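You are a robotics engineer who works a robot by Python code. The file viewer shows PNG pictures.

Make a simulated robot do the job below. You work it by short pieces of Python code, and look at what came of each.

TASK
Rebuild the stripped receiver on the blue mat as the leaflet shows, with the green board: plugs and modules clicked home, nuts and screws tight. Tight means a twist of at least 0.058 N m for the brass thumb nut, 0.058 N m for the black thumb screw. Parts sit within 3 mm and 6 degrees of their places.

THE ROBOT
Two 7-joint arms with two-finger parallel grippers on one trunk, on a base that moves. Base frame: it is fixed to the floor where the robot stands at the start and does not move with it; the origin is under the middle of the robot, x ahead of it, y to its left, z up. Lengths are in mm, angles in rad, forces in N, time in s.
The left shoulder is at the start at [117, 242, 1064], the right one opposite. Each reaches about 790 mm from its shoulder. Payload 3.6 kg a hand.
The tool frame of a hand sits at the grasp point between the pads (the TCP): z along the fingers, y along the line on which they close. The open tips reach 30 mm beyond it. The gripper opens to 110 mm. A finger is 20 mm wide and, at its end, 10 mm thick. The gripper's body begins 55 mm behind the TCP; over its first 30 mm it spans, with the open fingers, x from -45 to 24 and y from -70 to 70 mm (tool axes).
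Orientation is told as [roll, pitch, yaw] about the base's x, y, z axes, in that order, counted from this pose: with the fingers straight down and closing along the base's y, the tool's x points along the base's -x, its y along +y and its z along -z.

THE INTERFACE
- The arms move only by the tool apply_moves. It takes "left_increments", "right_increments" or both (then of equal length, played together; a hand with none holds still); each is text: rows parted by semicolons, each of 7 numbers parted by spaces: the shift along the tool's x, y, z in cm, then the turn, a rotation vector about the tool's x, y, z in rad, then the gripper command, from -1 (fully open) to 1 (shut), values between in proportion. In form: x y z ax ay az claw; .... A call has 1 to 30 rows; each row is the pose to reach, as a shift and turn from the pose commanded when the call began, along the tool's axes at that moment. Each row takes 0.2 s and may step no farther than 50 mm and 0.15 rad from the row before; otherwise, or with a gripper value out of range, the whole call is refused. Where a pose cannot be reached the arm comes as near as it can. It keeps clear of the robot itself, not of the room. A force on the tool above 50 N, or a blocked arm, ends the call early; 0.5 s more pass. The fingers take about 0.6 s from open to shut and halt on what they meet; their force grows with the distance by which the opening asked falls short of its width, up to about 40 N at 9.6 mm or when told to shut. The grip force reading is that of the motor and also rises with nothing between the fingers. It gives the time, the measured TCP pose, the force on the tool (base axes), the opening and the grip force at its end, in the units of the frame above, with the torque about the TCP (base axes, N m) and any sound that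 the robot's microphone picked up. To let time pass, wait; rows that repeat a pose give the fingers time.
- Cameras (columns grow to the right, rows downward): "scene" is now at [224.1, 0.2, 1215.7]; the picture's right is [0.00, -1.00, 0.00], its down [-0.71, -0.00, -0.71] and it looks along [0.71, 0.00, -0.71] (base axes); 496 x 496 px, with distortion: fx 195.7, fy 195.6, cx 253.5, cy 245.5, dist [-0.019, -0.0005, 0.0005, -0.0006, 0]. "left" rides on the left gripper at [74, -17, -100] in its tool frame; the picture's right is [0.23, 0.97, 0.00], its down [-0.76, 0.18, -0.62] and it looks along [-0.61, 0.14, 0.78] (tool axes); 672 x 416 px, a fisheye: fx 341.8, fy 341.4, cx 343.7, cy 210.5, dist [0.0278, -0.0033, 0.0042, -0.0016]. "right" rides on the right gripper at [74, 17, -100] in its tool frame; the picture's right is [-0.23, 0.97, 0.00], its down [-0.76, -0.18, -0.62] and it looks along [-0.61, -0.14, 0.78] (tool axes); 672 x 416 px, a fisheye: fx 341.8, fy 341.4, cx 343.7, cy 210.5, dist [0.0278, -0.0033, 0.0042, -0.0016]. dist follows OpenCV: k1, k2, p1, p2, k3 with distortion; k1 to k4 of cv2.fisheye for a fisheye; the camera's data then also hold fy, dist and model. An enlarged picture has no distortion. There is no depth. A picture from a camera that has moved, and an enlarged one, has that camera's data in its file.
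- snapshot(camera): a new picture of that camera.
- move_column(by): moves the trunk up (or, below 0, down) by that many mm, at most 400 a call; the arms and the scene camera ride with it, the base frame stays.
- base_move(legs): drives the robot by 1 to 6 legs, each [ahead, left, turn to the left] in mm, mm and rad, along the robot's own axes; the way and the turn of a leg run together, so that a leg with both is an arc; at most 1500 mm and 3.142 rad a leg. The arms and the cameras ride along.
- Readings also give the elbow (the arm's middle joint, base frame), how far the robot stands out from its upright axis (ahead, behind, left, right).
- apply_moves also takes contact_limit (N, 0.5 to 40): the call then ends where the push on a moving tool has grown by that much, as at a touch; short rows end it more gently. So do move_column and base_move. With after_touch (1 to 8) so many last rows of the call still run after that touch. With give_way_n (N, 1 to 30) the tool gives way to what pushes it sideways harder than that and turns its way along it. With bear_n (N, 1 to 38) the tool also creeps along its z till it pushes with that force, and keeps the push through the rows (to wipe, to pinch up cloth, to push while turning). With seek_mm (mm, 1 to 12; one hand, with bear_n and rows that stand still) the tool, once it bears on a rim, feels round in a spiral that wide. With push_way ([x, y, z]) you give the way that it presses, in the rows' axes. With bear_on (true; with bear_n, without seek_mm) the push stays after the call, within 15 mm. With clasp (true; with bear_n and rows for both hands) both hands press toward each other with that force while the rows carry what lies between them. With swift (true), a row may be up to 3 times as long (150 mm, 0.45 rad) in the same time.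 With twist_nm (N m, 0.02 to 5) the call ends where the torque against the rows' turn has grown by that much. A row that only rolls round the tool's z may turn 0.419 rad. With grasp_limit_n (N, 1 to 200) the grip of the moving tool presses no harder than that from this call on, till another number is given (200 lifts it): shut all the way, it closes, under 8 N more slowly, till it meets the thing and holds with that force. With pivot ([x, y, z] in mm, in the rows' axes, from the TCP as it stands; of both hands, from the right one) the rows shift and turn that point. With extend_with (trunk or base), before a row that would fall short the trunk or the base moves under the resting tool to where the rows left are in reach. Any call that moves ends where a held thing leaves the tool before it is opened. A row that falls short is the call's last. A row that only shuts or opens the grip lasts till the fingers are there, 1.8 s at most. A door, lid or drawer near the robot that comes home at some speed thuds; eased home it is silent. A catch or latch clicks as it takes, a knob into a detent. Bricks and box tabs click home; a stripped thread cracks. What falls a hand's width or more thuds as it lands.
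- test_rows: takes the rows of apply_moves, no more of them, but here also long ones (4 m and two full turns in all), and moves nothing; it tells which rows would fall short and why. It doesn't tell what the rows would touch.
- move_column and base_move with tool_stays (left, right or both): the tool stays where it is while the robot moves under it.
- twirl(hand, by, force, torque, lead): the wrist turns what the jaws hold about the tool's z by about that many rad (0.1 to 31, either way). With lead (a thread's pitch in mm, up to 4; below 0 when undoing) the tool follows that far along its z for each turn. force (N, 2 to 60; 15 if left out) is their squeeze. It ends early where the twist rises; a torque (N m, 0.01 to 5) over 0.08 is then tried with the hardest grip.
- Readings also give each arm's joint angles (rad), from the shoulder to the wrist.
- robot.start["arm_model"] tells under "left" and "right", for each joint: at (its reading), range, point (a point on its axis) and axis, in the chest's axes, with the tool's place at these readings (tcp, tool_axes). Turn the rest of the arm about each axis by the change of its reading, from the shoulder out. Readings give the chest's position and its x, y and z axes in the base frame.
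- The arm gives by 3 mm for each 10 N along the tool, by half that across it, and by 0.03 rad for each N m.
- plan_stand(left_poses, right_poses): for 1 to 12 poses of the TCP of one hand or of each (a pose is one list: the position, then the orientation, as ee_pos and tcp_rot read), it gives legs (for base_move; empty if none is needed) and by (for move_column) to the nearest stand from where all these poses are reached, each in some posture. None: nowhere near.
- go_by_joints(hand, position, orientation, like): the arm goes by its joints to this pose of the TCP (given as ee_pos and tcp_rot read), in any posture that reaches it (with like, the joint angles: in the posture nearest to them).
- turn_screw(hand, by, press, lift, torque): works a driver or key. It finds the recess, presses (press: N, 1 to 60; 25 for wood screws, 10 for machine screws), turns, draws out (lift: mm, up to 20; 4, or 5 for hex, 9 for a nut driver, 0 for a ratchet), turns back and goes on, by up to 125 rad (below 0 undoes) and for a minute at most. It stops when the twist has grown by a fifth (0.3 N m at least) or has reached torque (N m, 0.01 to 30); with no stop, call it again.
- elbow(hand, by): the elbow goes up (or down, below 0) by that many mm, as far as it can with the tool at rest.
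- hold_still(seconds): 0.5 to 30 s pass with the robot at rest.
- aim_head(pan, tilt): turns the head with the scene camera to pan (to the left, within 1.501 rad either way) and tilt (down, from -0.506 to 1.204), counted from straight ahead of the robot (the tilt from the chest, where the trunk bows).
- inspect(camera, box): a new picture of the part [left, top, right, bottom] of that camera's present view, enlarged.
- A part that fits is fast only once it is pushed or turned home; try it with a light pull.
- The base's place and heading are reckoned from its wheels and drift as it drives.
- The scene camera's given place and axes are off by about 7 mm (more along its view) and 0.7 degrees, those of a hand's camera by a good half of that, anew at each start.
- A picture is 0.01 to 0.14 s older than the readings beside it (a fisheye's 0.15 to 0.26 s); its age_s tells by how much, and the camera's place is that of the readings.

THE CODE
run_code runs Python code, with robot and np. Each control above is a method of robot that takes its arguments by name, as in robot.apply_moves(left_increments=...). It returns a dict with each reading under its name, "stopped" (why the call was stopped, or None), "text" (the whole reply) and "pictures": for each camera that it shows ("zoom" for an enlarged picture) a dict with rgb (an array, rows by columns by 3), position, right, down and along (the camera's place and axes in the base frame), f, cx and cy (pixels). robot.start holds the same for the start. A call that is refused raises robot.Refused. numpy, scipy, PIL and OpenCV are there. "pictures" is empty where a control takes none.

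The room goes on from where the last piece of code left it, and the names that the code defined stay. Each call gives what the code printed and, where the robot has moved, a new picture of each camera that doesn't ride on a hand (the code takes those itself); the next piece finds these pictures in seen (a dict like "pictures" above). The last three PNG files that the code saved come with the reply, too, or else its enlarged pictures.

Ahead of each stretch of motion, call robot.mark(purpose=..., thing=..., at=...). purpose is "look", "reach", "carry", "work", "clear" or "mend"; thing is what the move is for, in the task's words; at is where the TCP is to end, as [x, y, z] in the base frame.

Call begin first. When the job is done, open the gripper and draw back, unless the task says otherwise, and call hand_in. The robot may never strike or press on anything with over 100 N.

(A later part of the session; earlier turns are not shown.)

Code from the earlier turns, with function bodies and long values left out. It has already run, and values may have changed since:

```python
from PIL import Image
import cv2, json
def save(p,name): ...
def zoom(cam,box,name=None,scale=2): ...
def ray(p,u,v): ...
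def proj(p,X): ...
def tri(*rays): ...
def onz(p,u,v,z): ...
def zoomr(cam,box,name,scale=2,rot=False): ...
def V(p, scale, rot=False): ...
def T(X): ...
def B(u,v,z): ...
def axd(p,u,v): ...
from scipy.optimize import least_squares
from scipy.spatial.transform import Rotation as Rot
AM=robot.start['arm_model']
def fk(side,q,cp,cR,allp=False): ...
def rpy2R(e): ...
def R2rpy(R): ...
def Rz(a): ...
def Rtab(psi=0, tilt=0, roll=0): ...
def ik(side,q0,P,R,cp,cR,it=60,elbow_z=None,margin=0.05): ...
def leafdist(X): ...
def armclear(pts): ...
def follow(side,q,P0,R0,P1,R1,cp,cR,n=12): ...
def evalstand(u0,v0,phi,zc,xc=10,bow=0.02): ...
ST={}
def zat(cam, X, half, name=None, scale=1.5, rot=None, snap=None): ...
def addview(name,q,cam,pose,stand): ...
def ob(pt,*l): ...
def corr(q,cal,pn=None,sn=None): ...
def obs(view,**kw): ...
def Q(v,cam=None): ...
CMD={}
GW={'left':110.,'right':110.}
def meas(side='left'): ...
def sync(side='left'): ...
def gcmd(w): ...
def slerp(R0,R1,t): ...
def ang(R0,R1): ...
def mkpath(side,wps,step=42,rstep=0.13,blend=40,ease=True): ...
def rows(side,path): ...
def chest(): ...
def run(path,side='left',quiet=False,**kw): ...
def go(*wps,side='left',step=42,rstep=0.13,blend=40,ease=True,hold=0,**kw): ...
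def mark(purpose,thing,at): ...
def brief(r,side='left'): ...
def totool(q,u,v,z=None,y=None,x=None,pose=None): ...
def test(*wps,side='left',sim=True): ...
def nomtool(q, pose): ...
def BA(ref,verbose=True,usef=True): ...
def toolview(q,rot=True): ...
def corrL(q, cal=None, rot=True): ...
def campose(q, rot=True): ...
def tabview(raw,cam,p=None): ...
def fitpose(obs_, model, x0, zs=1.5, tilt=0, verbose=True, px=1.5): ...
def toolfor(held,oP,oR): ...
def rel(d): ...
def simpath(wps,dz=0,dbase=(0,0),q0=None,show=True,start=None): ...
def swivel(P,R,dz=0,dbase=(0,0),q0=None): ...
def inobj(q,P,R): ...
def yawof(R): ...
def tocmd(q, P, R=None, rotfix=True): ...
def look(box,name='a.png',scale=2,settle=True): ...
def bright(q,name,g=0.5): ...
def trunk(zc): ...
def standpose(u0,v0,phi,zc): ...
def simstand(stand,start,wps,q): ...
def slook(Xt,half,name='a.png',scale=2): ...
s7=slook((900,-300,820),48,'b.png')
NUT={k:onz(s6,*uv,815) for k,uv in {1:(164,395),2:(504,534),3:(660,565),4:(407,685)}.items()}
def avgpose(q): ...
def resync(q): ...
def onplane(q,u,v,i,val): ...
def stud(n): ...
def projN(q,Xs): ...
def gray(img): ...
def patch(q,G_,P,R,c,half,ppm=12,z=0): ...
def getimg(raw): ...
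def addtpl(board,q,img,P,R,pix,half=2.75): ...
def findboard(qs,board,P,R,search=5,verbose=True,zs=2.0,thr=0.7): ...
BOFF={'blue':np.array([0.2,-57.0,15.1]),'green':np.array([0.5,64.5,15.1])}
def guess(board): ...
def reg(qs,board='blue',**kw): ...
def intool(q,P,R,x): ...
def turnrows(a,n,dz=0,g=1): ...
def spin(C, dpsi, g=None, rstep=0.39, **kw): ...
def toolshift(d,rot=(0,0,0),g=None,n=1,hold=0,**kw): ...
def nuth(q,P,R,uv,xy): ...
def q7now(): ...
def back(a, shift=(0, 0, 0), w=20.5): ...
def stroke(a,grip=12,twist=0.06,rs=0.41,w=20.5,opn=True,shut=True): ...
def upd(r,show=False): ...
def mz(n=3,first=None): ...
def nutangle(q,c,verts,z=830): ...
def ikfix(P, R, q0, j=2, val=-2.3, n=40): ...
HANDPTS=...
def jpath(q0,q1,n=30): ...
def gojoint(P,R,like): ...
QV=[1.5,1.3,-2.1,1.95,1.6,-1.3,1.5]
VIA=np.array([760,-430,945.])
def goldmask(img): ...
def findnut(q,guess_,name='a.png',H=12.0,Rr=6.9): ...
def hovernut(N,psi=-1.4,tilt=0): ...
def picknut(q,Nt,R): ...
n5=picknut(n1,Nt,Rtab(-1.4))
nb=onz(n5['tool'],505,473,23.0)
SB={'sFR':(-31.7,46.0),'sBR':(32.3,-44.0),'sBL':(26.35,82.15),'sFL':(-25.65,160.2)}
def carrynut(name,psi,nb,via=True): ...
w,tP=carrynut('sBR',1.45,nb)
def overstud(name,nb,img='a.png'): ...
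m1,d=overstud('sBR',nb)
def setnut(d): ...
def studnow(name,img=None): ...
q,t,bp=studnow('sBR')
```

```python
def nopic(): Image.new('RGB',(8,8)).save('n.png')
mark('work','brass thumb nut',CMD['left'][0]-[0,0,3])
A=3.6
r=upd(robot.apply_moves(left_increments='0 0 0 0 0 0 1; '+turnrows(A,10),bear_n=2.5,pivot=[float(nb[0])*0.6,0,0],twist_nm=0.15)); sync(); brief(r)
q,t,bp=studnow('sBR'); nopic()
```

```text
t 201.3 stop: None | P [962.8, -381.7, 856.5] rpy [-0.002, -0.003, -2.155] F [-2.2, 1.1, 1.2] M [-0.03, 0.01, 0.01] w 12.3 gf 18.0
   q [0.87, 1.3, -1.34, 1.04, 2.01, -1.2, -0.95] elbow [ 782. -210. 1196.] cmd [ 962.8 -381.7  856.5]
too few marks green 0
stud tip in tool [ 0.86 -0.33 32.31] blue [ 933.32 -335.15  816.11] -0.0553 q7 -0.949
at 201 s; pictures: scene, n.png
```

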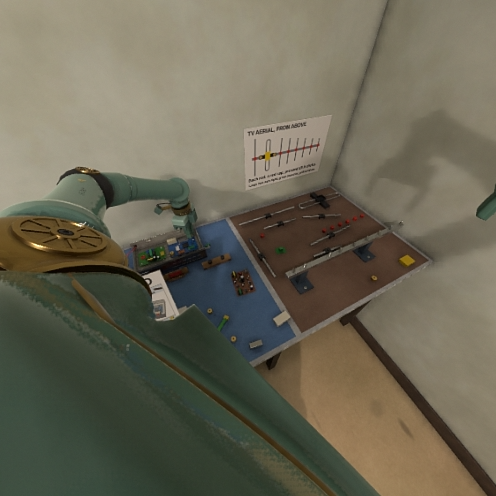

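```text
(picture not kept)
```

```python
Image.fromarray(q['img']).resize((1100,1100),Image.LANCZOS).save('a.png')
s8=slook((900,-300,820),48,'b.png')
findboard([q],'blue',*bp)
print('scene tabs before',onz(s7,205,358,852.7),onz(s7,517,263,852.7))
```

```text
blue n 9 [933.32, -335.15, 816.11] yaw -0.0553 tilt [ 0. -0.] rms 0.18
scene tabs before [ 988.19 -218.69  852.7 ] [ 988.12 -338.53  852.7 ]
at 201 s; pictures: a.png, b.png
```

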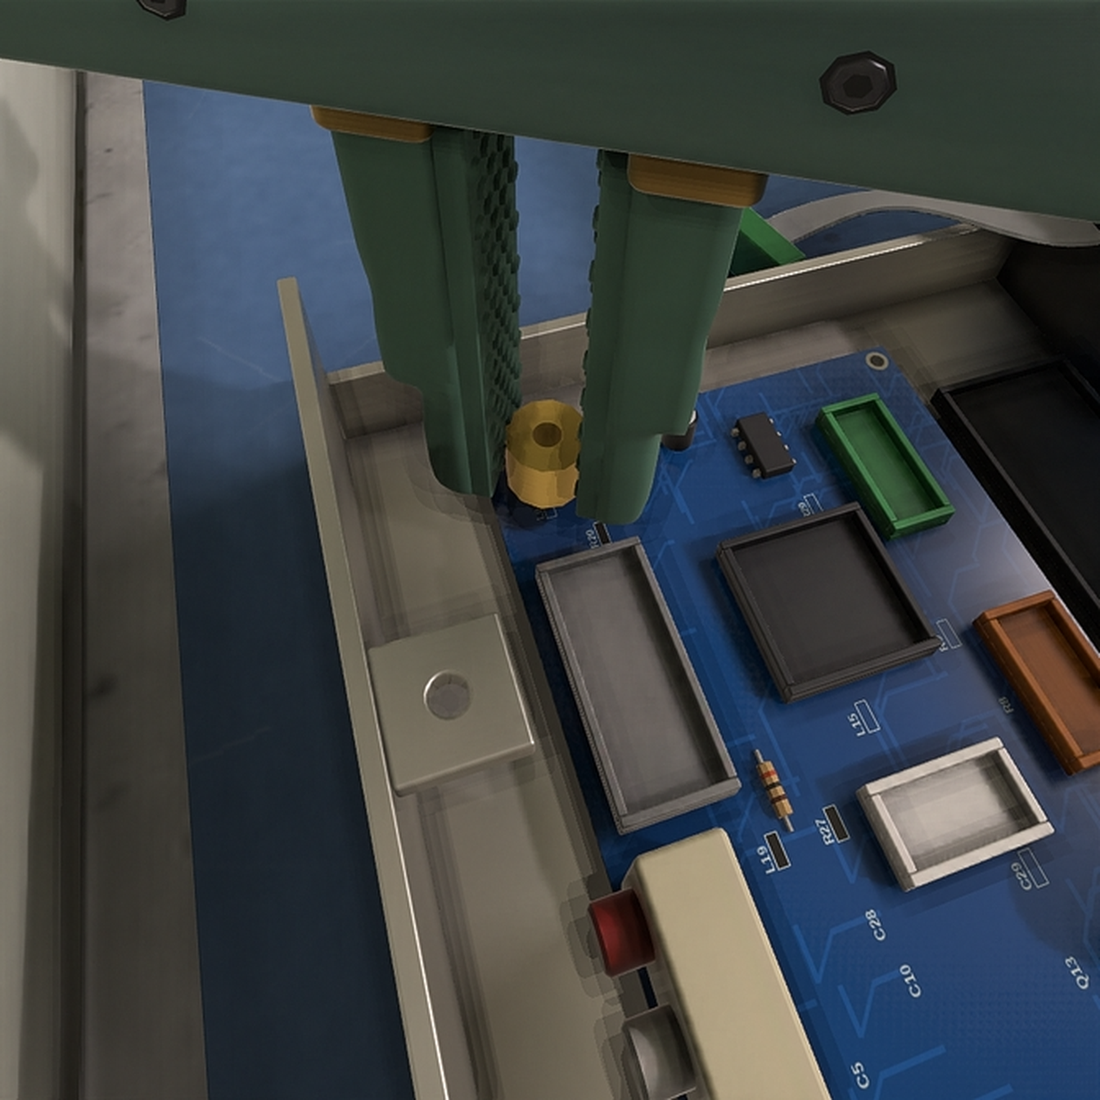

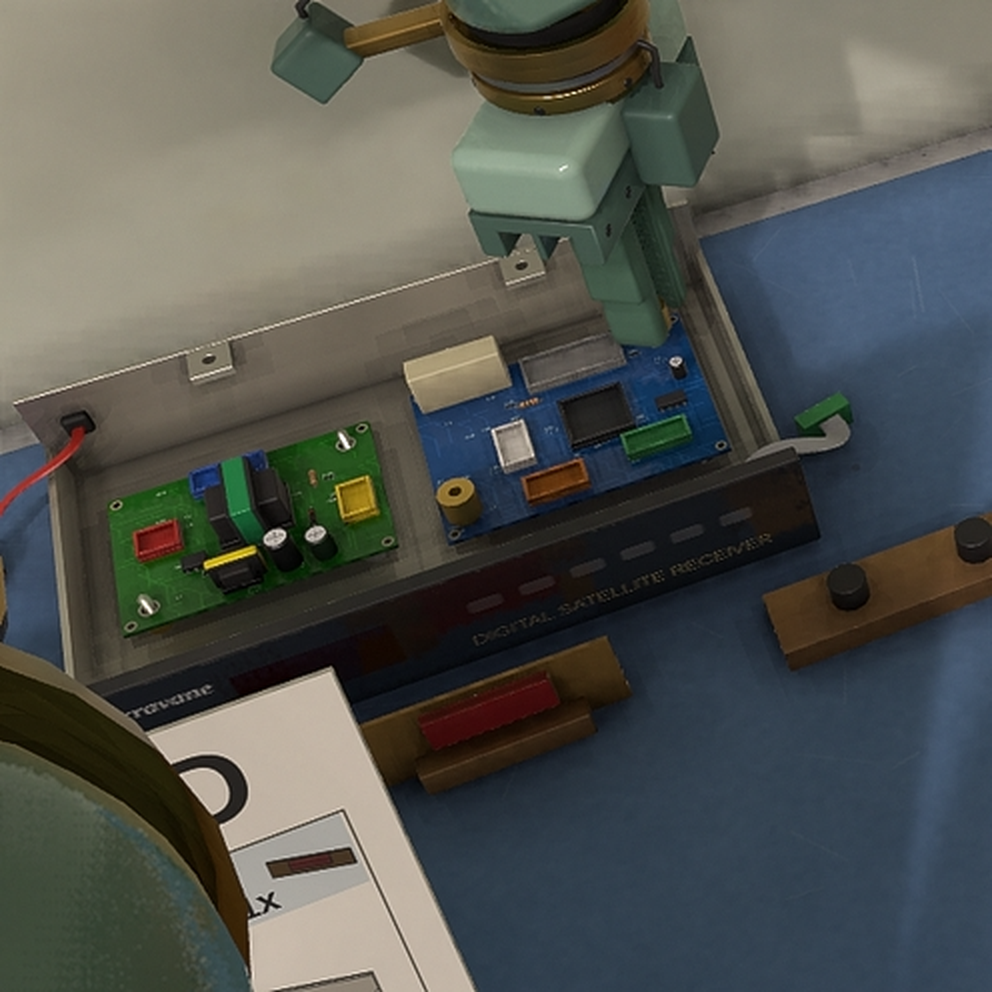

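```python
import inspect as _i
q,t,best=studnow('sBR')
mark('work','brass thumb nut',CMD['left'][0])
r=toolshift((0,0,0),g=20.5); 
r=back(3.6); brief(r)
upd(robot.hold_still(seconds=0.5))
q,t,best=studnow('sBR','a.png')
```

```text
too few marks green 0
stud tip in tool [ 0.86 -0.33 32.31] blue [ 933.32 -335.15  816.11] -0.0553 q7 -0.949
t 201.9 stop: None | P [962.3, -382.2, 855.7] rpy [-0.004, -0.002, -2.151] F [1.3, 0.8, 0.5] M [0.01, -0.03, -0.02] w 20.4 gf 0.1
   q [0.87, 1.3, -1.34, 1.04, 2.01, -1.19, -0.94] elbow [ 782. -210. 1196.] cmd [ 962.8 -381.7  856.5]
t 204.1 stop: None | P [962.4, -383.6, 855.3] rpy [0.004, 0.002, 1.453] F [-0.6, -0.5, -0.1] M [0.04, -0.05, -0.01] w 20.4 gf 0.1
   q [1.02, 1.3, -1.58, 1.03, 2.08, -1.13, 2.63] elbow [ 786. -218. 1204.] cmd [ 962.8 -381.7  856.5]
too few marks green 0
stud tip in tool [-0.73 -0.01 31.29] blue [ 930.61 -337.57  815.84] -0.0103 q7 2.623
at 205 s; pictures: scene, a.png
```

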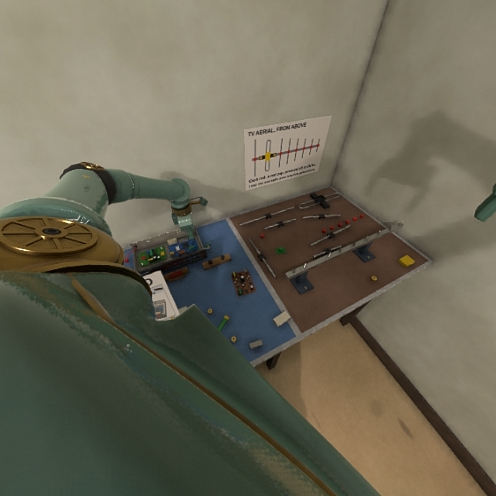

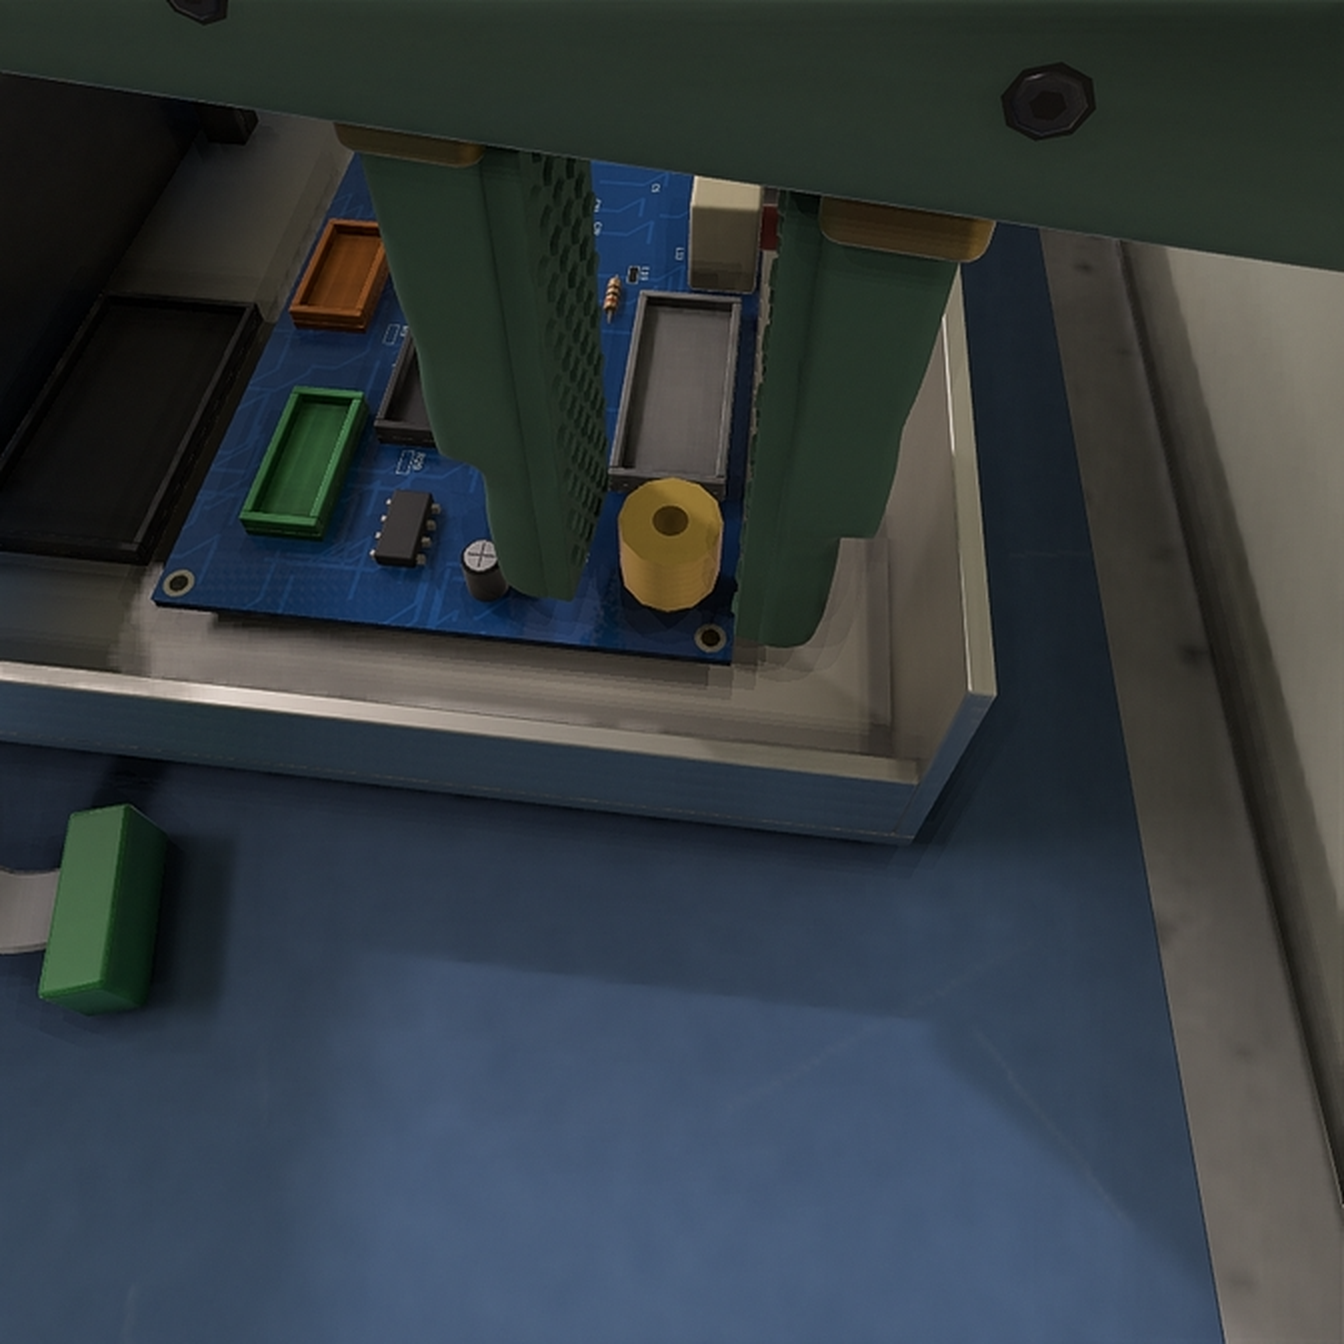

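```python
print('nut top above board',nuth(q,*best,(671,519),SB['sBR']))
for i in range(3):
    r=stroke(3.6,grip=20,twist=0.11)
    if r['stopped']: break
    r=back(3.6)
brief(r)
upd(robot.hold_still(seconds=0.5))
q,t,best=studnow('sBR','a.png')
```

```text
nut top above board (np.float64(17.06964910093741), np.float64(0.20827531704516322))
stroke t 207.8 turned 3.57 Mz -0.01 F [0.2, 0.7, 0.0] w 20.2 None
stroke t 213.4 turned 3.57 Mz 0.0 F [-0.7, -0.1, 0.2] w 20.4 None
stroke t 218.8 turned 3.57 Mz 0.0 F [-0.1, -0.9, -0.6] w 20.1 None
t 221.0 stop: None | P [962.8, -382.8, 855.3] rpy [0.007, 0.004, 1.452] F [-0.8, 0.5, -0.9] M [0.0, -0.02, 0.02] w 20.1 gf 0.0
   q [1.01, 1.3, -1.55, 1.03, 2.08, -1.14, 2.62] elbow [ 784. -216. 1204.] cmd [ 962.8 -381.7  855.3]
too few marks green 0
stud tip in tool [-0.51 -0.41 30.14] blue [ 931.05 -337.16  817.05] -0.011 q7 2.621
at 222 s; pictures: scene, a.png
```

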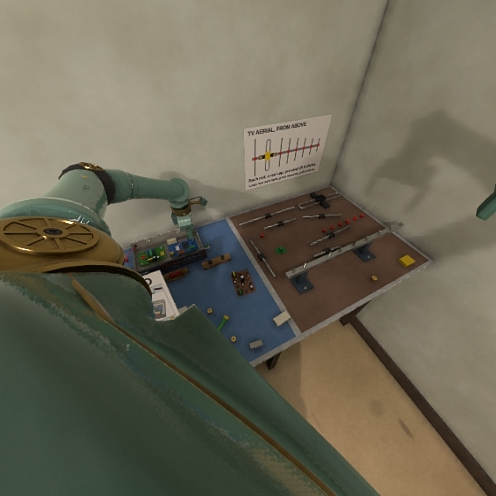

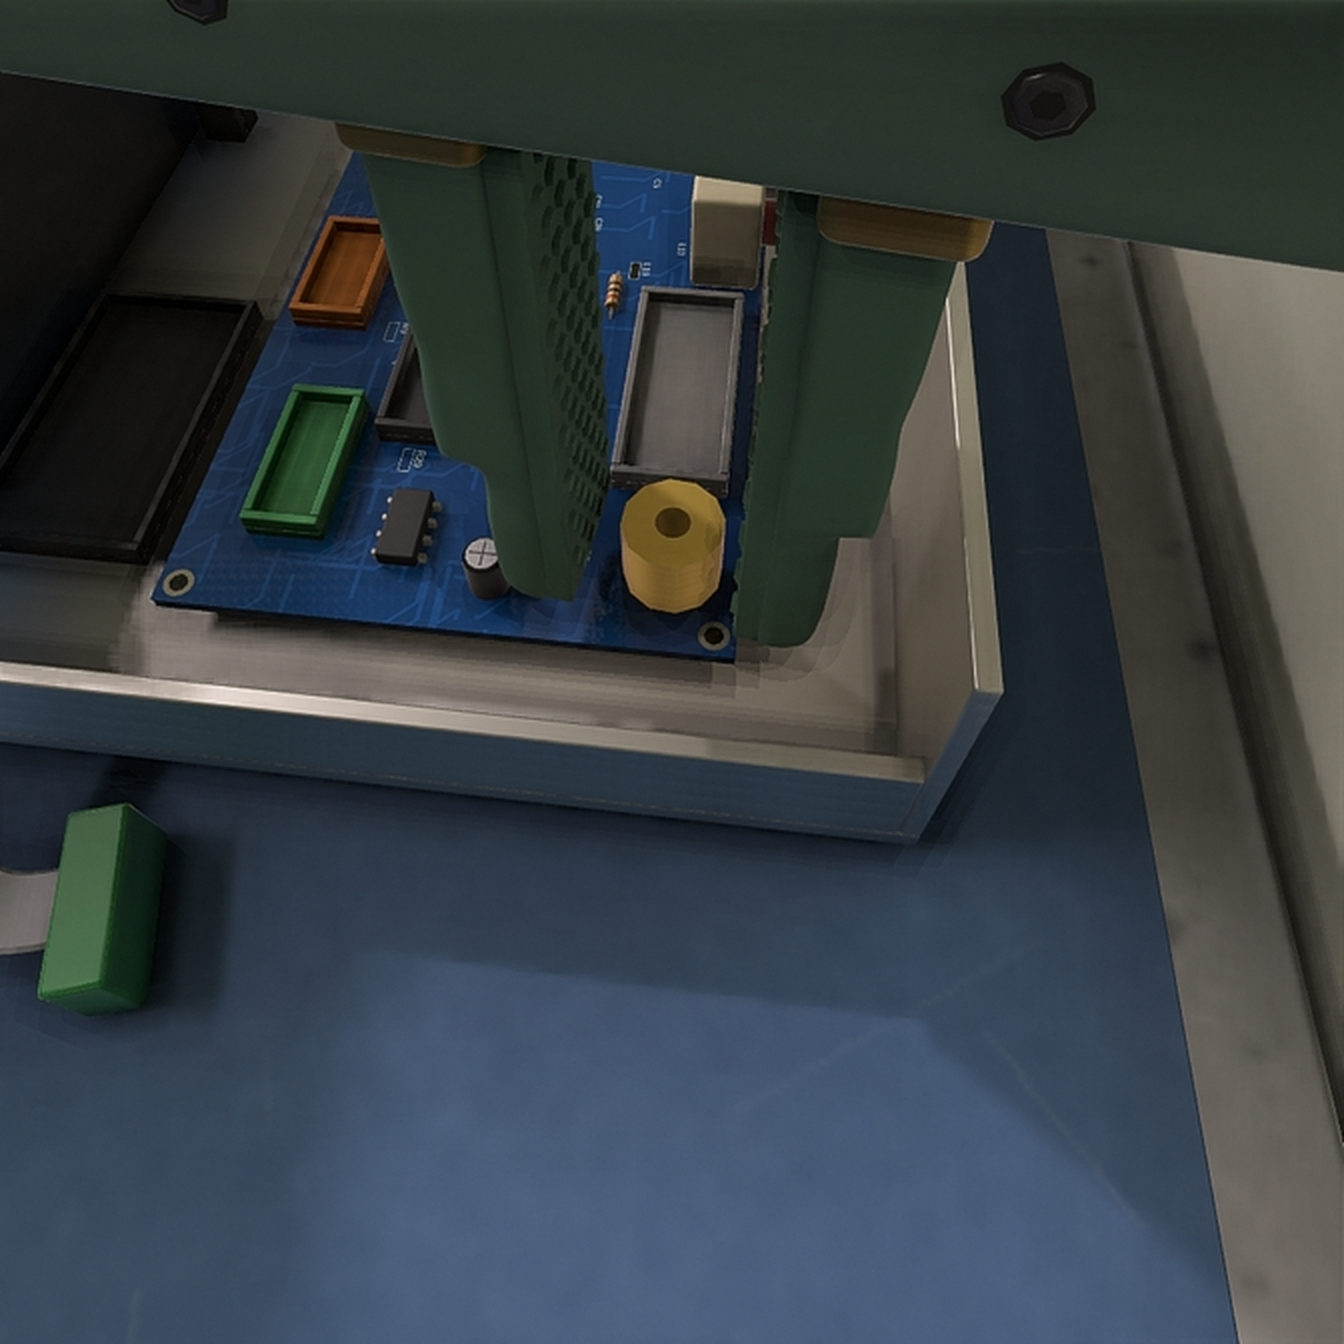

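```python
h=nuth(q,*best,(673,521),SB['sBR']); print('nut top above board',h, 'remaining rad',(h[0]-14.45)/0.7*2*np.pi)
for i in range(3):
    r=stroke(3.6,grip=20,twist=0.11)
    if r['stopped']: break
    r=back(3.6)
brief(r)
upd(robot.hold_still(seconds=0.5))
q,t,best=studnow('sBR','a.png')
```

```text
nut top above board (np.float64(15.929957716026124), np.float64(0.16490536452485416)) remaining rad 13.284069395117719
stroke t 224.5 turned 3.57 Mz 0.03 F [-0.6, 0.3, -0.1] w 20.4 None
stroke t 230.2 turned 3.57 Mz 0.02 F [0.1, 0.8, 0.8] w 19.8 None
stroke t 235.5 turned 3.57 Mz -0.02 F [-0.3, -0.3, 0.1] w 20.4 None
t 237.7 stop: None | P [961.7, -382.7, 853.1] rpy [0.004, 0.001, 1.455] F [-0.2, -0.6, 0.1] M [-0.01, -0.02, -0.02] w 20.4 gf 0.0
   q [0.99, 1.3, -1.53, 1.03, 2.07, -1.14, 2.63] elbow [ 785. -218. 1202.] cmd [ 962.8 -381.7  854.1]
too few marks green 0
stud tip in tool [-0.15 -0.69 28.7 ] blue [ 930.91 -337.64  816.63] -0.0075 q7 2.63
at 238 s; pictures: scene, a.png
```

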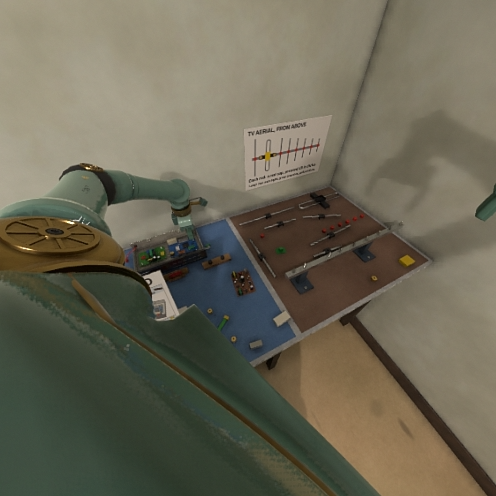

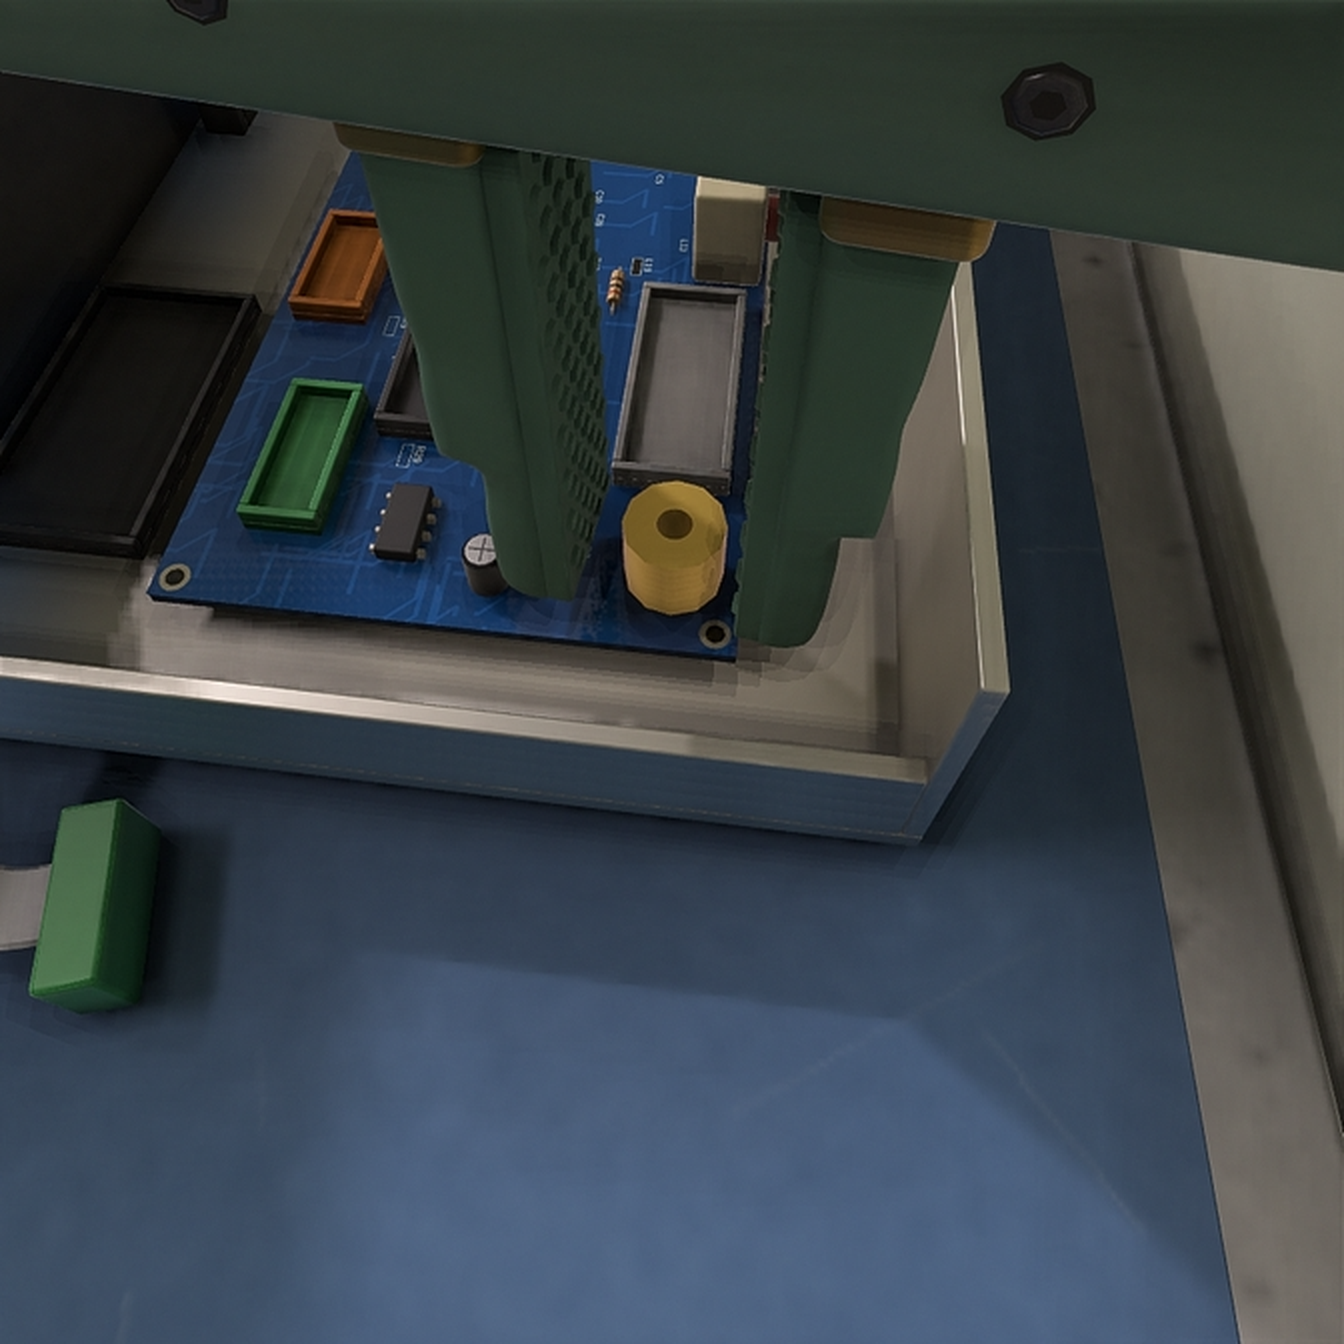

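```python
h=nuth(q,*best,(674,522),SB['sBR']); print('nut top above board',h, 'remaining rad',(h[0]-14.45)/0.7*2*np.pi)
r=upd(robot.twirl(hand='left',by=2.8,force=25,torque=0.09,lead=0.7)); sync(); GW['left']=r['left_gripper_width']; brief(r); nopic()
```

```text
nut top above board (np.float64(14.867786234941477), np.float64(0.044579948109432437)) remaining rad 3.7500404756088135
t 250.4 stop: the twist at the wrist rose to the torque asked for | P [961.6, -381.6, 853.1] rpy [0.005, 0.01, 0.025] F [0.9, -0.3, -0.3] M [-0.0, -0.04, -0.01] w 21.1 gf 0.0
   q [0.87, 1.29, -1.35, 1.02, 2.02, -1.2, 1.22] elbow [ 785. -216. 1195.] cmd [ 961.6 -381.6  853.1]
   > fingers rolled: 1.117
   > strokes: 3
   > stopped: the twist at the wrist rose to the torque asked for
at 250 s; pictures: scene, n.png
```

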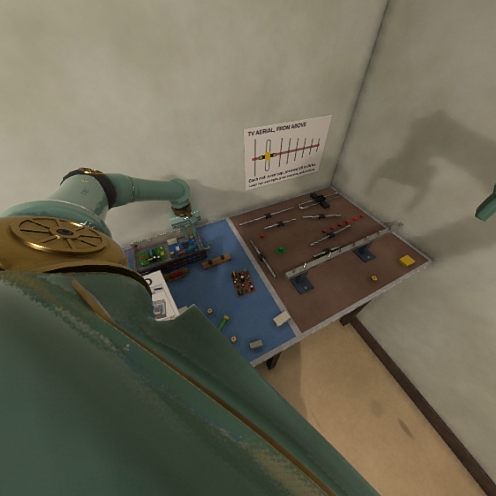

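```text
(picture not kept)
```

```python
RV=Rtab(-0.6)
for nm in (4,1):
  for psi,tilt,roll in ((-1.4,0,0),(-1.4,-0.2,0),(-1.4,0.2,0),(-0.8,0,0)):
    P=np.r_[NUT[nm][:2],838.7]; R=Rtab(psi,tilt,roll); cp,cR=chest(); out=[]
    for val in (-1.6,-1.8,-2.0,-2.2,-2.4,-2.5):
        q=ikfix(P,R,QV,val=val); p,Rr,pts,_=fk('left',q,cp,cR,True)
        out.append((val,round(armclear(pts)),np.round(q[[0,1,3,6]],2).tolist()))
    print(nm,psi,tilt,out)
```

```text
4 -1.4 0 [(-1.6, 33, [0.65, 1.0, 2.36, 1.78]), (-1.8, 49, [0.83, 0.98, 2.36, 1.84]), (-2.0, 67, [1.01, 0.95, 2.36, 1.91]), (-2.2, 85, [1.18, 0.89, 2.36, 1.99]), (-2.4, 107, [1.35, 0.79, 2.36, 2.1]), (-2.5, 118, [1.43, 0.72, 2.36, 2.17])]
4 -1.4 -0.2 [(-1.6, 59, [0.75, 0.94, 2.27, 1.73]), (-1.8, 78, [0.93, 0.93, 2.27, 1.76]), (-2.0, 96, [1.1, 0.89, 2.27, 1.79]), (-2.2, 116, [1.27, 0.82, 2.27, 1.83]), (-2.4, 138, [1.43, 0.72, 2.27, 1.88]), (-2.5, 149, [1.51, 0.65, 2.27, 1.92])]
4 -1.4 0.2 [(-1.6, 8, [0.53, 1.04, 2.41, 1.82]), (-1.8, 20, [0.71, 1.03, 2.41, 1.91]), (-2.0, 35, [0.89, 0.99, 2.41, 2.0]), (-2.2, 52, [1.06, 0.94, 2.41, 2.11]), (-2.4, 74, [1.23, 0.84, 2.41, 2.25]), (-2.5, 86, [1.31, 0.77, 2.41, 2.34])]
4 -0.8 0 [(-1.6, 33, [0.65, 1.0, 2.36, 2.38]), (-1.8, 49, [0.83, 0.98, 2.36, 2.44]), (-2.0, 67, [1.01, 0.95, 2.36, 2.51]), (-2.2, 85, [1.18, 0.89, 2.36, 2.59]), (-2.4, 107, [1.35, 0.79, 2.36, 2.7]), (-2.5, 118, [1.43, 0.72, 2.36, 2.77])]
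1 -1.4 0 [(-1.6, 40, [0.68, 1.37, 2.3, 1.33]), (-1.8, 43, [0.86, 1.37, 2.3, 1.36]), (-2.0, 45, [1.04, 1.36, 2.3, 1.39]), (-2.2, 48, [1.22, 1.33, 2.3, 1.42]), (-2.4, 51, [1.4, 1.29, 2.3, 1.47]), (-2.5, 53, [1.48, 1.26, 2.3, 1.5])]
1 -1.4 -0.2 [(-1.6, 66, [0.77, 1.29, 2.22, 1.27]), (-1.8, 70, [0.95, 1.29, 2.22, 1.29]), (-2.0, 75, [1.12, 1.27, 2.22, 1.3]), (-2.2, 79, [1.3, 1.24, 2.22, 1.32]), (-2.4, 85, [1.46, 1.19, 2.22, 1.35]), (-2.5, 88, [1.54, 1.15, 2.22, 1.37])]
1 -1.4 0.2 [(-1.6, 14, [0.55, 1.43, 2.35, 1.47]), (-1.8, 15, [0.74, 1.43, 2.35, 1.5]), (-2.0, 16, [0.93, 1.42, 2.35, 1.54]), (-2.2, 17, [1.11, 1.4, 2.35, 1.58]), (-2.4, 19, [1.29, 1.37, 2.35, 1.63]), (-2.5, 21, [1.38, 1.35, 2.35, 1.67])]
1 -0.8 0 [(-1.6, 40, [0.68, 1.37, 2.3, 1.93]), (-1.8, 43, [0.86, 1.37, 2.3, 1.96]), (-2.0, 45, [1.04, 1.36, 2.3, 1.99]), (-2.2, 48, [1.22, 1.33, 2.3, 2.02]), (-2.4, 51, [1.4, 1.29, 2.3, 2.07]), (-2.5, 53, [1.48, 1.26, 2.3, 2.1])]
at 250 s; pictures: none, as the robot has not moved
```

```python
def leafdist(X):
    a=np.array([478,806.]);b=np.array([632,1067.]); p=np.array([X[0],X[2]]); t=np.clip((p-a)@(b-a)/((b-a)@(b-a)),0,1)
    d=np.linalg.norm(p-a-t*(b-a)); dv=max(0,X[1]-135,-288-X[1]); return np.hypot(d,dv)
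def ikfixs(P,R,q0,val,cp,cR,j=2):
    P=np.array(P,float)
    def f(q):
        p,Rr=fk('left',q,cp,cR); return np.r_[(P-p)/300,Rot.from_matrix(R@Rr.T).as_rotvec(),(q[j]-val)*0.05]
    rg=np.array(AM['left']['range']); s=least_squares(f,np.clip(q0,rg[:,0]+.06,rg[:,1]-.06),bounds=(rg[:,0]+.05,rg[:,1]-.05)); return s.x,np.linalg.norm(s.fun[:6])
cp0,cR0=chest()
for dv in (0,-85):
  for nm,P,psi,tilt in (('nut4',(504.5,-386.4,839),-1.4,0),('nut1',(616,-351,839),-1.4,0),('nut1',(616,-351,839),-1.4,-0.2),('can',(465,-440,840),-1.4,0),('yel',(577,-392,835),-1.4,0),('mod',(498,-546,835),-1.3,0),('red',(978,-120,835),0,0),('blue',(735,-180,835),0,-0.17)):
    out=[]
    for val in (-1.4,-1.6,-1.8,-2.0,-2.2):
        q,e=ikfixs(P,Rtab(psi,tilt),np.array(QV),val,cp0+[0,dv,0],cR0); p,Rr,pts,_=fk('left',q,cp0+[0,dv,0],cR0,True)
        out.append((val,round(armclear(pts)),round(q[3],2),'ERR' if e>2e-3 else ''))
    print(dv,nm,tilt,[(a,b,float(c),d) for a,b,c,d in out])
s=slook((580,-330,860),50,'a.png')
print(HANDPTS)
```

```text
0 nut4 0 [(-1.4, 9, 2.36, ''), (-1.6, 23, 2.36, ''), (-1.8, 39, 2.36, ''), (-2.0, 57, 2.36, ''), (-2.2, 75, 2.36, '')]
0 nut1 0 [(-1.4, 30, 2.3, ''), (-1.6, 32, 2.3, ''), (-1.8, 34, 2.3, ''), (-2.0, 36, 2.3, ''), (-2.2, 38, 2.3, '')]
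0 nut1 -0.2 [(-1.4, 54, 2.22, ''), (-1.6, 58, 2.22, ''), (-1.8, 62, 2.22, ''), (-2.0, 65, 2.22, ''), (-2.2, 70, 2.22, '')]
0 can 0 [(-1.4, 39, 2.25, ''), (-1.6, 59, 2.25, ''), (-1.8, 84, 2.25, ''), (-2.0, 110, 2.25, ''), (-2.2, 138, 2.25, '')]
0 yel 0 [(-1.4, 36, 2.28, ''), (-1.6, 44, 2.28, ''), (-1.8, 51, 2.28, ''), (-2.0, 58, 2.28, ''), (-2.2, 67, 2.28, '')]
0 mod 0 [(-1.4, 67, 1.92, ''), (-1.6, 96, 1.92, ''), (-1.8, 123, 1.92, ''), (-2.0, 150, 1.92, ''), (-2.2, 177, 1.92, '')]
0 red 0 [(-1.4, 178, 0.88, 'ERR'), (-1.6, 180, 0.9, 'ERR'), (-1.8, 184, 0.94, 'ERR'), (-2.0, 187, 0.97, 'ERR'), (-2.2, 188, 0.98, 'ERR')]
0 blue -0.17 [(-1.4, 136, 1.96, ''), (-1.6, 135, 1.96, ''), (-1.8, 134, 1.96, ''), (-2.0, 133, 1.96, ''), (-2.2, 131, 1.96, '')]
-85 nut4 0 [(-1.4, 24, 2.46, 'ERR'), (-1.6, 37, 2.46, 'ERR'), (-1.8, 50, 2.46, 'ERR'), (-2.0, 63, 2.46, 'ERR'), (-2.2, 78, 2.46, 'ERR')]
-85 nut1 0 [(-1.4, 40, 2.38, ''), (-1.6, 40, 2.38, ''), (-1.8, 41, 2.38, ''), (-2.0, 41, 2.38, ''), (-2.2, 41, 2.38, '')]
-85 nut1 -0.2 [(-1.4, 66, 2.33, ''), (-1.6, 68, 2.33, ''), (-1.8, 69, 2.33, ''), (-2.0, 71, 2.33, ''), (-2.2, 73, 2.33, '')]
-85 can 0 [(-1.4, 49, 2.42, ''), (-1.6, 72, 2.42, ''), (-1.8, 94, 2.42, ''), (-2.0, 119, 2.42, ''), (-2.2, 144, 2.42, '')]
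-85 yel 0 [(-1.4, 53, 2.4, ''), (-1.6, 57, 2.4, ''), (-1.8, 61, 2.4, ''), (-2.0, 66, 2.4, ''), (-2.2, 71, 2.4, '')]
-85 mod 0 [(-1.4, 96, 2.18, ''), (-1.6, 121, 2.18, ''), (-1.8, 146, 2.18, ''), (-2.0, 169, 2.18, ''), (-2.2, 193, 2.18, '')]
-85 red 0 [(-1.4, 196, 1.01, 'ERR'), (-1.6, 196, 1.01, 'ERR'), (-1.8, 196, 1.01, 'ERR'), (-2.0, 196, 1.01, 'ERR'), (-2.2, 196, 1.01, 'ERR')]
-85 blue -0.17 [(-1.4, 135, 1.87, 'ERR'), (-1.6, 135, 1.86, 'ERR'), (-1.8, 135, 1.86, ''), (-2.0, 134, 1.86, ''), (-2.2, 131, 1.86, '')]
[[  10.   20.   30.]
 [  10.  -20.   30.]
 [ -10.   20.   30.]
 [ -10.  -20.   30.]
 [  24.   60.  -55.]
 [  24.  -60.  -55.]
 [ -30.   60.  -55.]
 [ -30.  -60.  -55.]
 [  24.   58. -105.]
 [  24.  -58. -105.]
 [ -30.   58. -105.]
 [ -30.  -58. -105.]
 [  95.   -5. -100.]
 [  95.  -35. -100.]
 [  74.  -17.  -85.]
 [ -45.    0.  -70.]]
at 250 s; pictures: a.png
```

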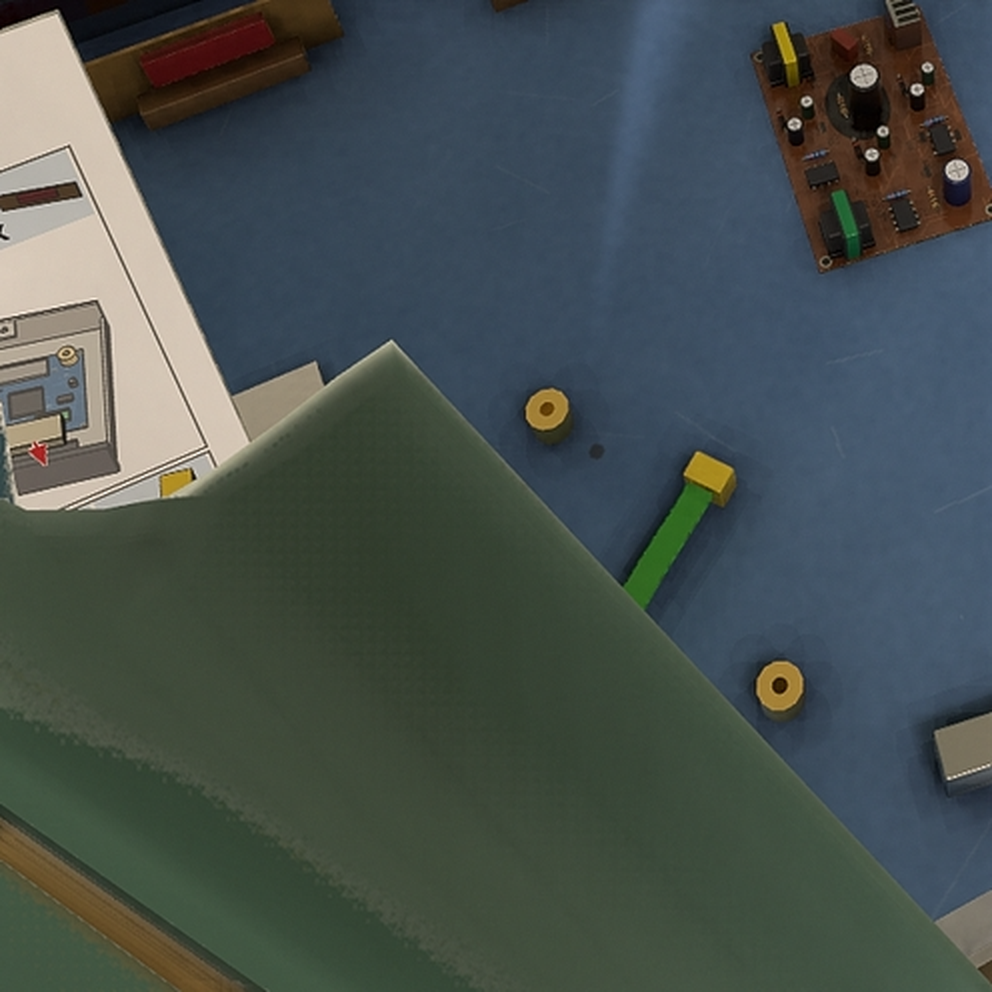

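```python
print([l for l in ST['text'].split('\n') if 'trunk' in l])
def swv(P,R,vals,dz=0):
    cp,cR=chest(); cp=cp+[0,0,dz]
    for val in vals:
        q,e=ikfixs(P,R,np.array(QV),val,cp,cR); p,Rr,pts,_=fk('left',q,cp,cR,True)
        print('  ',val,np.round(q,2).tolist(),pts[3].round(0),round(armclear(pts)),'ERR' if e>2e-3 else '')
print('VIA'); swv(VIA,RV,(-1.4,-1.8,-2.0,-2.2,-2.4,-2.5))
print('nut4'); swv((504.5,-386.4,839),Rtab(-1.4),(-1.8,-2.0,-2.2,-2.4,-2.5))
print('nut4 +80'); swv((504.5,-386.4,839),Rtab(-1.4),(-1.8,-2.0,-2.2,-2.4,-2.5),80)
print('nut1 +80'); swv((616,-351,839),Rtab(-1.4),(-1.8,-2.0,-2.2,-2.4,-2.5),80)
print('nut1 +160'); swv((616,-351,839),Rtab(-1.4),(-1.8,-2.0,-2.2,-2.4,-2.5),160)
print('now'); swv(rel([0,0,75]),CMD['left'][1],(-1.4,-1.8,-2.0,-2.2,-2.4,-2.5))
```

```text
Traceback (most recent call last):
  File "code107", line 1, in <module>
    print([l for l in ST['text'].split('\n') if 'trunk' in l])
                      ~~^^^^^^^^
KeyError: 'text'
at 250 s; pictures: none, as the robot has not moved
```

```python
print({k:v for k,v in ST.items() if 'trunk' in k or 'chest' in k})
def swv(P,R,vals,dz=0):
    cp,cR=chest(); cp=cp+[0,0,dz]
    for val in vals:
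        q,e=ikfixs(P,R,np.array(QV),val,cp,cR); p,Rr,pts,_=fk('left',q,cp,cR,True)
        print('  ',val,np.round(q,2).tolist(),pts[3].round(0),round(armclear(pts)),'ERR' if e>2e-3 else '')
print('VIA'); swv(VIA,RV,(-1.4,-1.8,-2.0,-2.2,-2.4,-2.5))
print('nut4'); swv((504.5,-386.4,839),Rtab(-1.4),(-1.8,-2.0,-2.2,-2.4,-2.5))
print('nut4 +80'); swv((504.5,-386.4,839),Rtab(-1.4),(-1.8,-2.0,-2.2,-2.4,-2.5),80)
print('nut1 +80'); swv((616,-351,839),Rtab(-1.4),(-1.8,-2.0,-2.2,-2.4,-2.5),80)
print('nut1 +160'); swv((616,-351,839),Rtab(-1.4),(-1.8,-2.0,-2.2,-2.4,-2.5),160)
print('now'); swv(rel([0,0,75]),CMD['left'][1],(-1.4,-1.8,-2.0,-2.2,-2.4,-2.5))
```

```text
{'trunk travel left (down, up)': [-385.0, 378.0], 'chest position': [338.3, -204.7, 1271.0], 'chest axes': [[0.656, -0.7502, -0.0827], [0.7527, 0.6583, -0.0002], [0.0546, -0.0621, 0.9966]]}
VIA
   -1.4 [1.04, 1.52, -1.4, 2.04, 1.74, -1.41, 1.57] [ 783. -164. 1248.] 180 
   -1.8 [1.43, 1.52, -1.8, 2.04, 1.74, -1.39, 1.56] [ 784. -167. 1253.] 182 
   -2.0 [1.62, 1.51, -2.0, 2.04, 1.74, -1.37, 1.56] [ 785. -168. 1256.] 182 
   -2.2 [1.81, 1.51, -2.2, 2.04, 1.74, -1.35, 1.56] [ 785. -170. 1259.] 183 
   -2.4 [2.0, 1.5, -2.4, 2.04, 1.74, -1.33, 1.56] [ 786. -172. 1264.] 184 
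   -2.5 [2.09, 1.49, -2.5, 2.04, 1.74, -1.32, 1.55] [ 786. -174. 1267.] 185 
nut4
   -1.8 [0.83, 0.98, -1.8, 2.36, 1.04, -1.59, 1.84] [ 754. -272. 1121.] 39 
   -2.0 [1.01, 0.95, -2.0, 2.36, 1.02, -1.51, 1.91] [ 758. -299. 1138.] 57 
   -2.2 [1.18, 0.89, -2.2, 2.36, 0.99, -1.42, 1.99] [ 758. -330. 1157.] 75 
   -2.4 [1.35, 0.79, -2.4, 2.36, 0.94, -1.31, 2.1] [ 751. -368. 1179.] 97 
   -2.5 [1.43, 0.72, -2.5, 2.36, 0.91, -1.24, 2.17] [ 744. -390. 1192.] 108 
nut4 +80
   -1.8 [0.7, 0.88, -1.8, 2.08, 0.87, -1.38, 1.72] [ 732. -273. 1167.] 53 
   -2.0 [0.87, 0.85, -2.0, 2.08, 0.85, -1.31, 1.81] [ 736. -302. 1181.] 69 
   -2.2 [1.02, 0.78, -2.2, 2.08, 0.83, -1.23, 1.92] [ 735. -336. 1196.] 87 
   -2.4 [1.17, 0.68, -2.4, 2.08, 0.79, -1.14, 2.06] [ 727. -375. 1213.] 107 
   -2.5 [1.24, 0.62, -2.5, 2.08, 0.77, -1.08, 2.14] [ 719. -397. 1223.] 118 
nut1 +80
   -1.8 [0.72, 1.19, -1.8, 2.03, 0.84, -1.03, 1.36] [ 769. -212. 1232.] 38 
   -2.0 [0.89, 1.17, -2.0, 2.03, 0.81, -0.98, 1.42] [ 773. -230. 1240.] 42 
   -2.2 [1.05, 1.13, -2.2, 2.03, 0.78, -0.93, 1.5] [ 776. -250. 1248.] 46 
   -2.4 [1.2, 1.07, -2.4, 2.03, 0.73, -0.87, 1.61] [ 777. -275. 1257.] 51 
   -2.5 [1.27, 1.03, -2.5, 2.03, 0.69, -0.84, 1.68] [ 776. -290. 1262.] 55 
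nut1 +160
   -1.8 [0.62, 1.0, -1.8, 1.71, 0.75, -0.84, 1.31] [ 744. -236. 1261.] 42 
   -2.0 [0.76, 0.98, -2.0, 1.71, 0.71, -0.79, 1.42] [ 748. -258. 1269.] 47 
   -2.2 [0.9, 0.93, -2.2, 1.71, 0.66, -0.74, 1.55] [ 750. -283. 1277.] 52 
   -2.4 [1.03, 0.86, -2.4, 1.71, 0.59, -0.68, 1.72] [ 748. -312. 1284.] 58 
   -2.5 [1.08, 0.81, -2.5, 1.71, 0.54, -0.65, 1.82] [ 744. -329. 1287.] 60 
now
   -1.4 [1.05, 1.44, -1.4, 1.21, 2.05, -1.37, 1.36] [ 787. -185. 1234.] 184 
   -1.8 [1.39, 1.44, -1.8, 1.21, 2.09, -1.31, 1.33] [ 788. -190. 1245.] 190 
   -2.0 [1.55, 1.43, -2.0, 1.21, 2.12, -1.28, 1.32] [ 789. -193. 1250.] 193 
   -2.2 [1.71, 1.42, -2.2, 1.21, 2.15, -1.24, 1.3] [ 790. -197. 1257.] 196 
   -2.4 [1.86, 1.39, -2.4, 1.21, 2.19, -1.2, 1.27] [ 791. -202. 1264.] 200 
   -2.5 [1.94, 1.38, -2.5, 1.21, 2.22, -1.17, 1.26] [ 791. -205. 1268.] 202
at 250 s; pictures: none, as the robot has not moved
```

```python
cp,cR=chest(); q0=np.array(ST['left_joint angles']); qL,*_=ik('left',q0,rel([-10,0,75]),CMD['left'][1],cp,cR)
W1=np.array([545,-450,925.]); RW=Rtab(-1.4)
for val in (-1.5,-1.8,-2.1,-2.4):
    qe,e=ikfixs(W1,RW,np.array(QV),val,cp,cR); jpath(qL,qe)
    simpath([(np.r_[NUT[4][:2],868]+[0.9,-1,0],),(np.r_[NUT[4][:2],839],)],q0=qe,start=(W1,RW))
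```

```text
joints: arm clear 106 hand clear 97 zmin 853 umax 1009 mid [[847.0, -428.0, 897.0], [729.0, -455.0, 886.0], [632.0, -460.0, 897.0]] end elbow [ 772. -276. 1161.] [ 0.98  1.07 -1.5   2.41  1.51 -1.77  1.72]
 sim: err 0.0 0.00 q [0.7, 0.99, -1.65, 2.36, 1.06, -1.64, 1.79] elbow [ 749. -254. 1109.] d 283 clear 27 27
 joints: arm clear 126 hand clear 99 zmin 855 umax 1009 mid [[848.0, -434.0, 897.0], [729.0, -466.0, 888.0], [631.0, -469.0, 899.0]] end elbow [ 778. -297. 1193.] [ 1.25  1.05 -1.8   2.41  1.47 -1.62  1.73]
 sim: err 0.0 0.00 q [0.96, 0.96, -1.94, 2.36, 1.03, -1.53, 1.89] elbow [ 757. -290. 1132.] d 283 clear 51 51
 joints: arm clear 145 hand clear 100 zmin 857 umax 1009 mid [[846.0, -445.0, 896.0], [722.0, -482.0, 889.0], [624.0, -481.0, 901.0]] end elbow [ 779. -323. 1229.] [ 1.51  1.   -2.1   2.41  1.43 -1.44  1.75]
 sim: err 0.0 0.00 q [1.19, 0.88, -2.2, 2.36, 0.99, -1.41, 1.99] elbow [ 758. -331. 1157.] d 283 clear 75 75
 joints: arm clear 166 hand clear 100 zmin 856 umax 1009 mid [[838.0, -462.0, 893.0], [706.0, -507.0, 889.0], [609.0, -498.0, 902.0]] end elbow [ 770. -359. 1273.] [ 1.77  0.88 -2.4   2.41  1.36 -1.23  1.8 ]
 sim: err 0.0 0.00 q [1.38, 0.76, -2.44, 2.36, 0.93, -1.28, 2.12] elbow [ 749. -376. 1184.] d 283 clear 101 101
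at 250 s; pictures: none, as the robot has not moved
```

```python
N4=np.r_[NUT[4][:2]+[0.9,-1],838.7]
mark('reach','brass thumb nut',N4)
go((rel([0,0,30]),None,23),(rel([-15,-5,92]),),quiet=True)
qe,e=ikfixs(W1+[0,0,5],RW,np.array(QV),-2.42,*chest())
r=gojoint(W1+[0,0,5],RW,qe)
test((N4+[0,0,30],),(N4,)); nopic()
```

```text
t 253.8 stop: None | P [546.4, -450.4, 929.4] rpy [-0.001, 0.002, -1.399] F [-0.0, 0.2, 0.0] M [0.01, -0.0, 0.03] w 23.6 gf 0.1
   q [1.69, 0.93, -2.29, 2.42, 1.41, -1.32, 1.78] elbow [ 776. -345. 1259.] cmd [ 545. -450.  930.]
test: every row is in reach
 sim: err 0.0 q [1.32, 0.81, -2.36, 2.35, 0.96, -1.32, 2.06] elbow [ 753. -358. 1176.] d 286 leaflet clearance 92
at 254 s; pictures: scene, n.png
```

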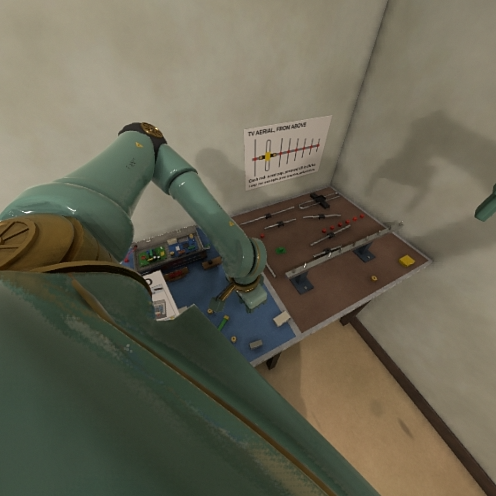

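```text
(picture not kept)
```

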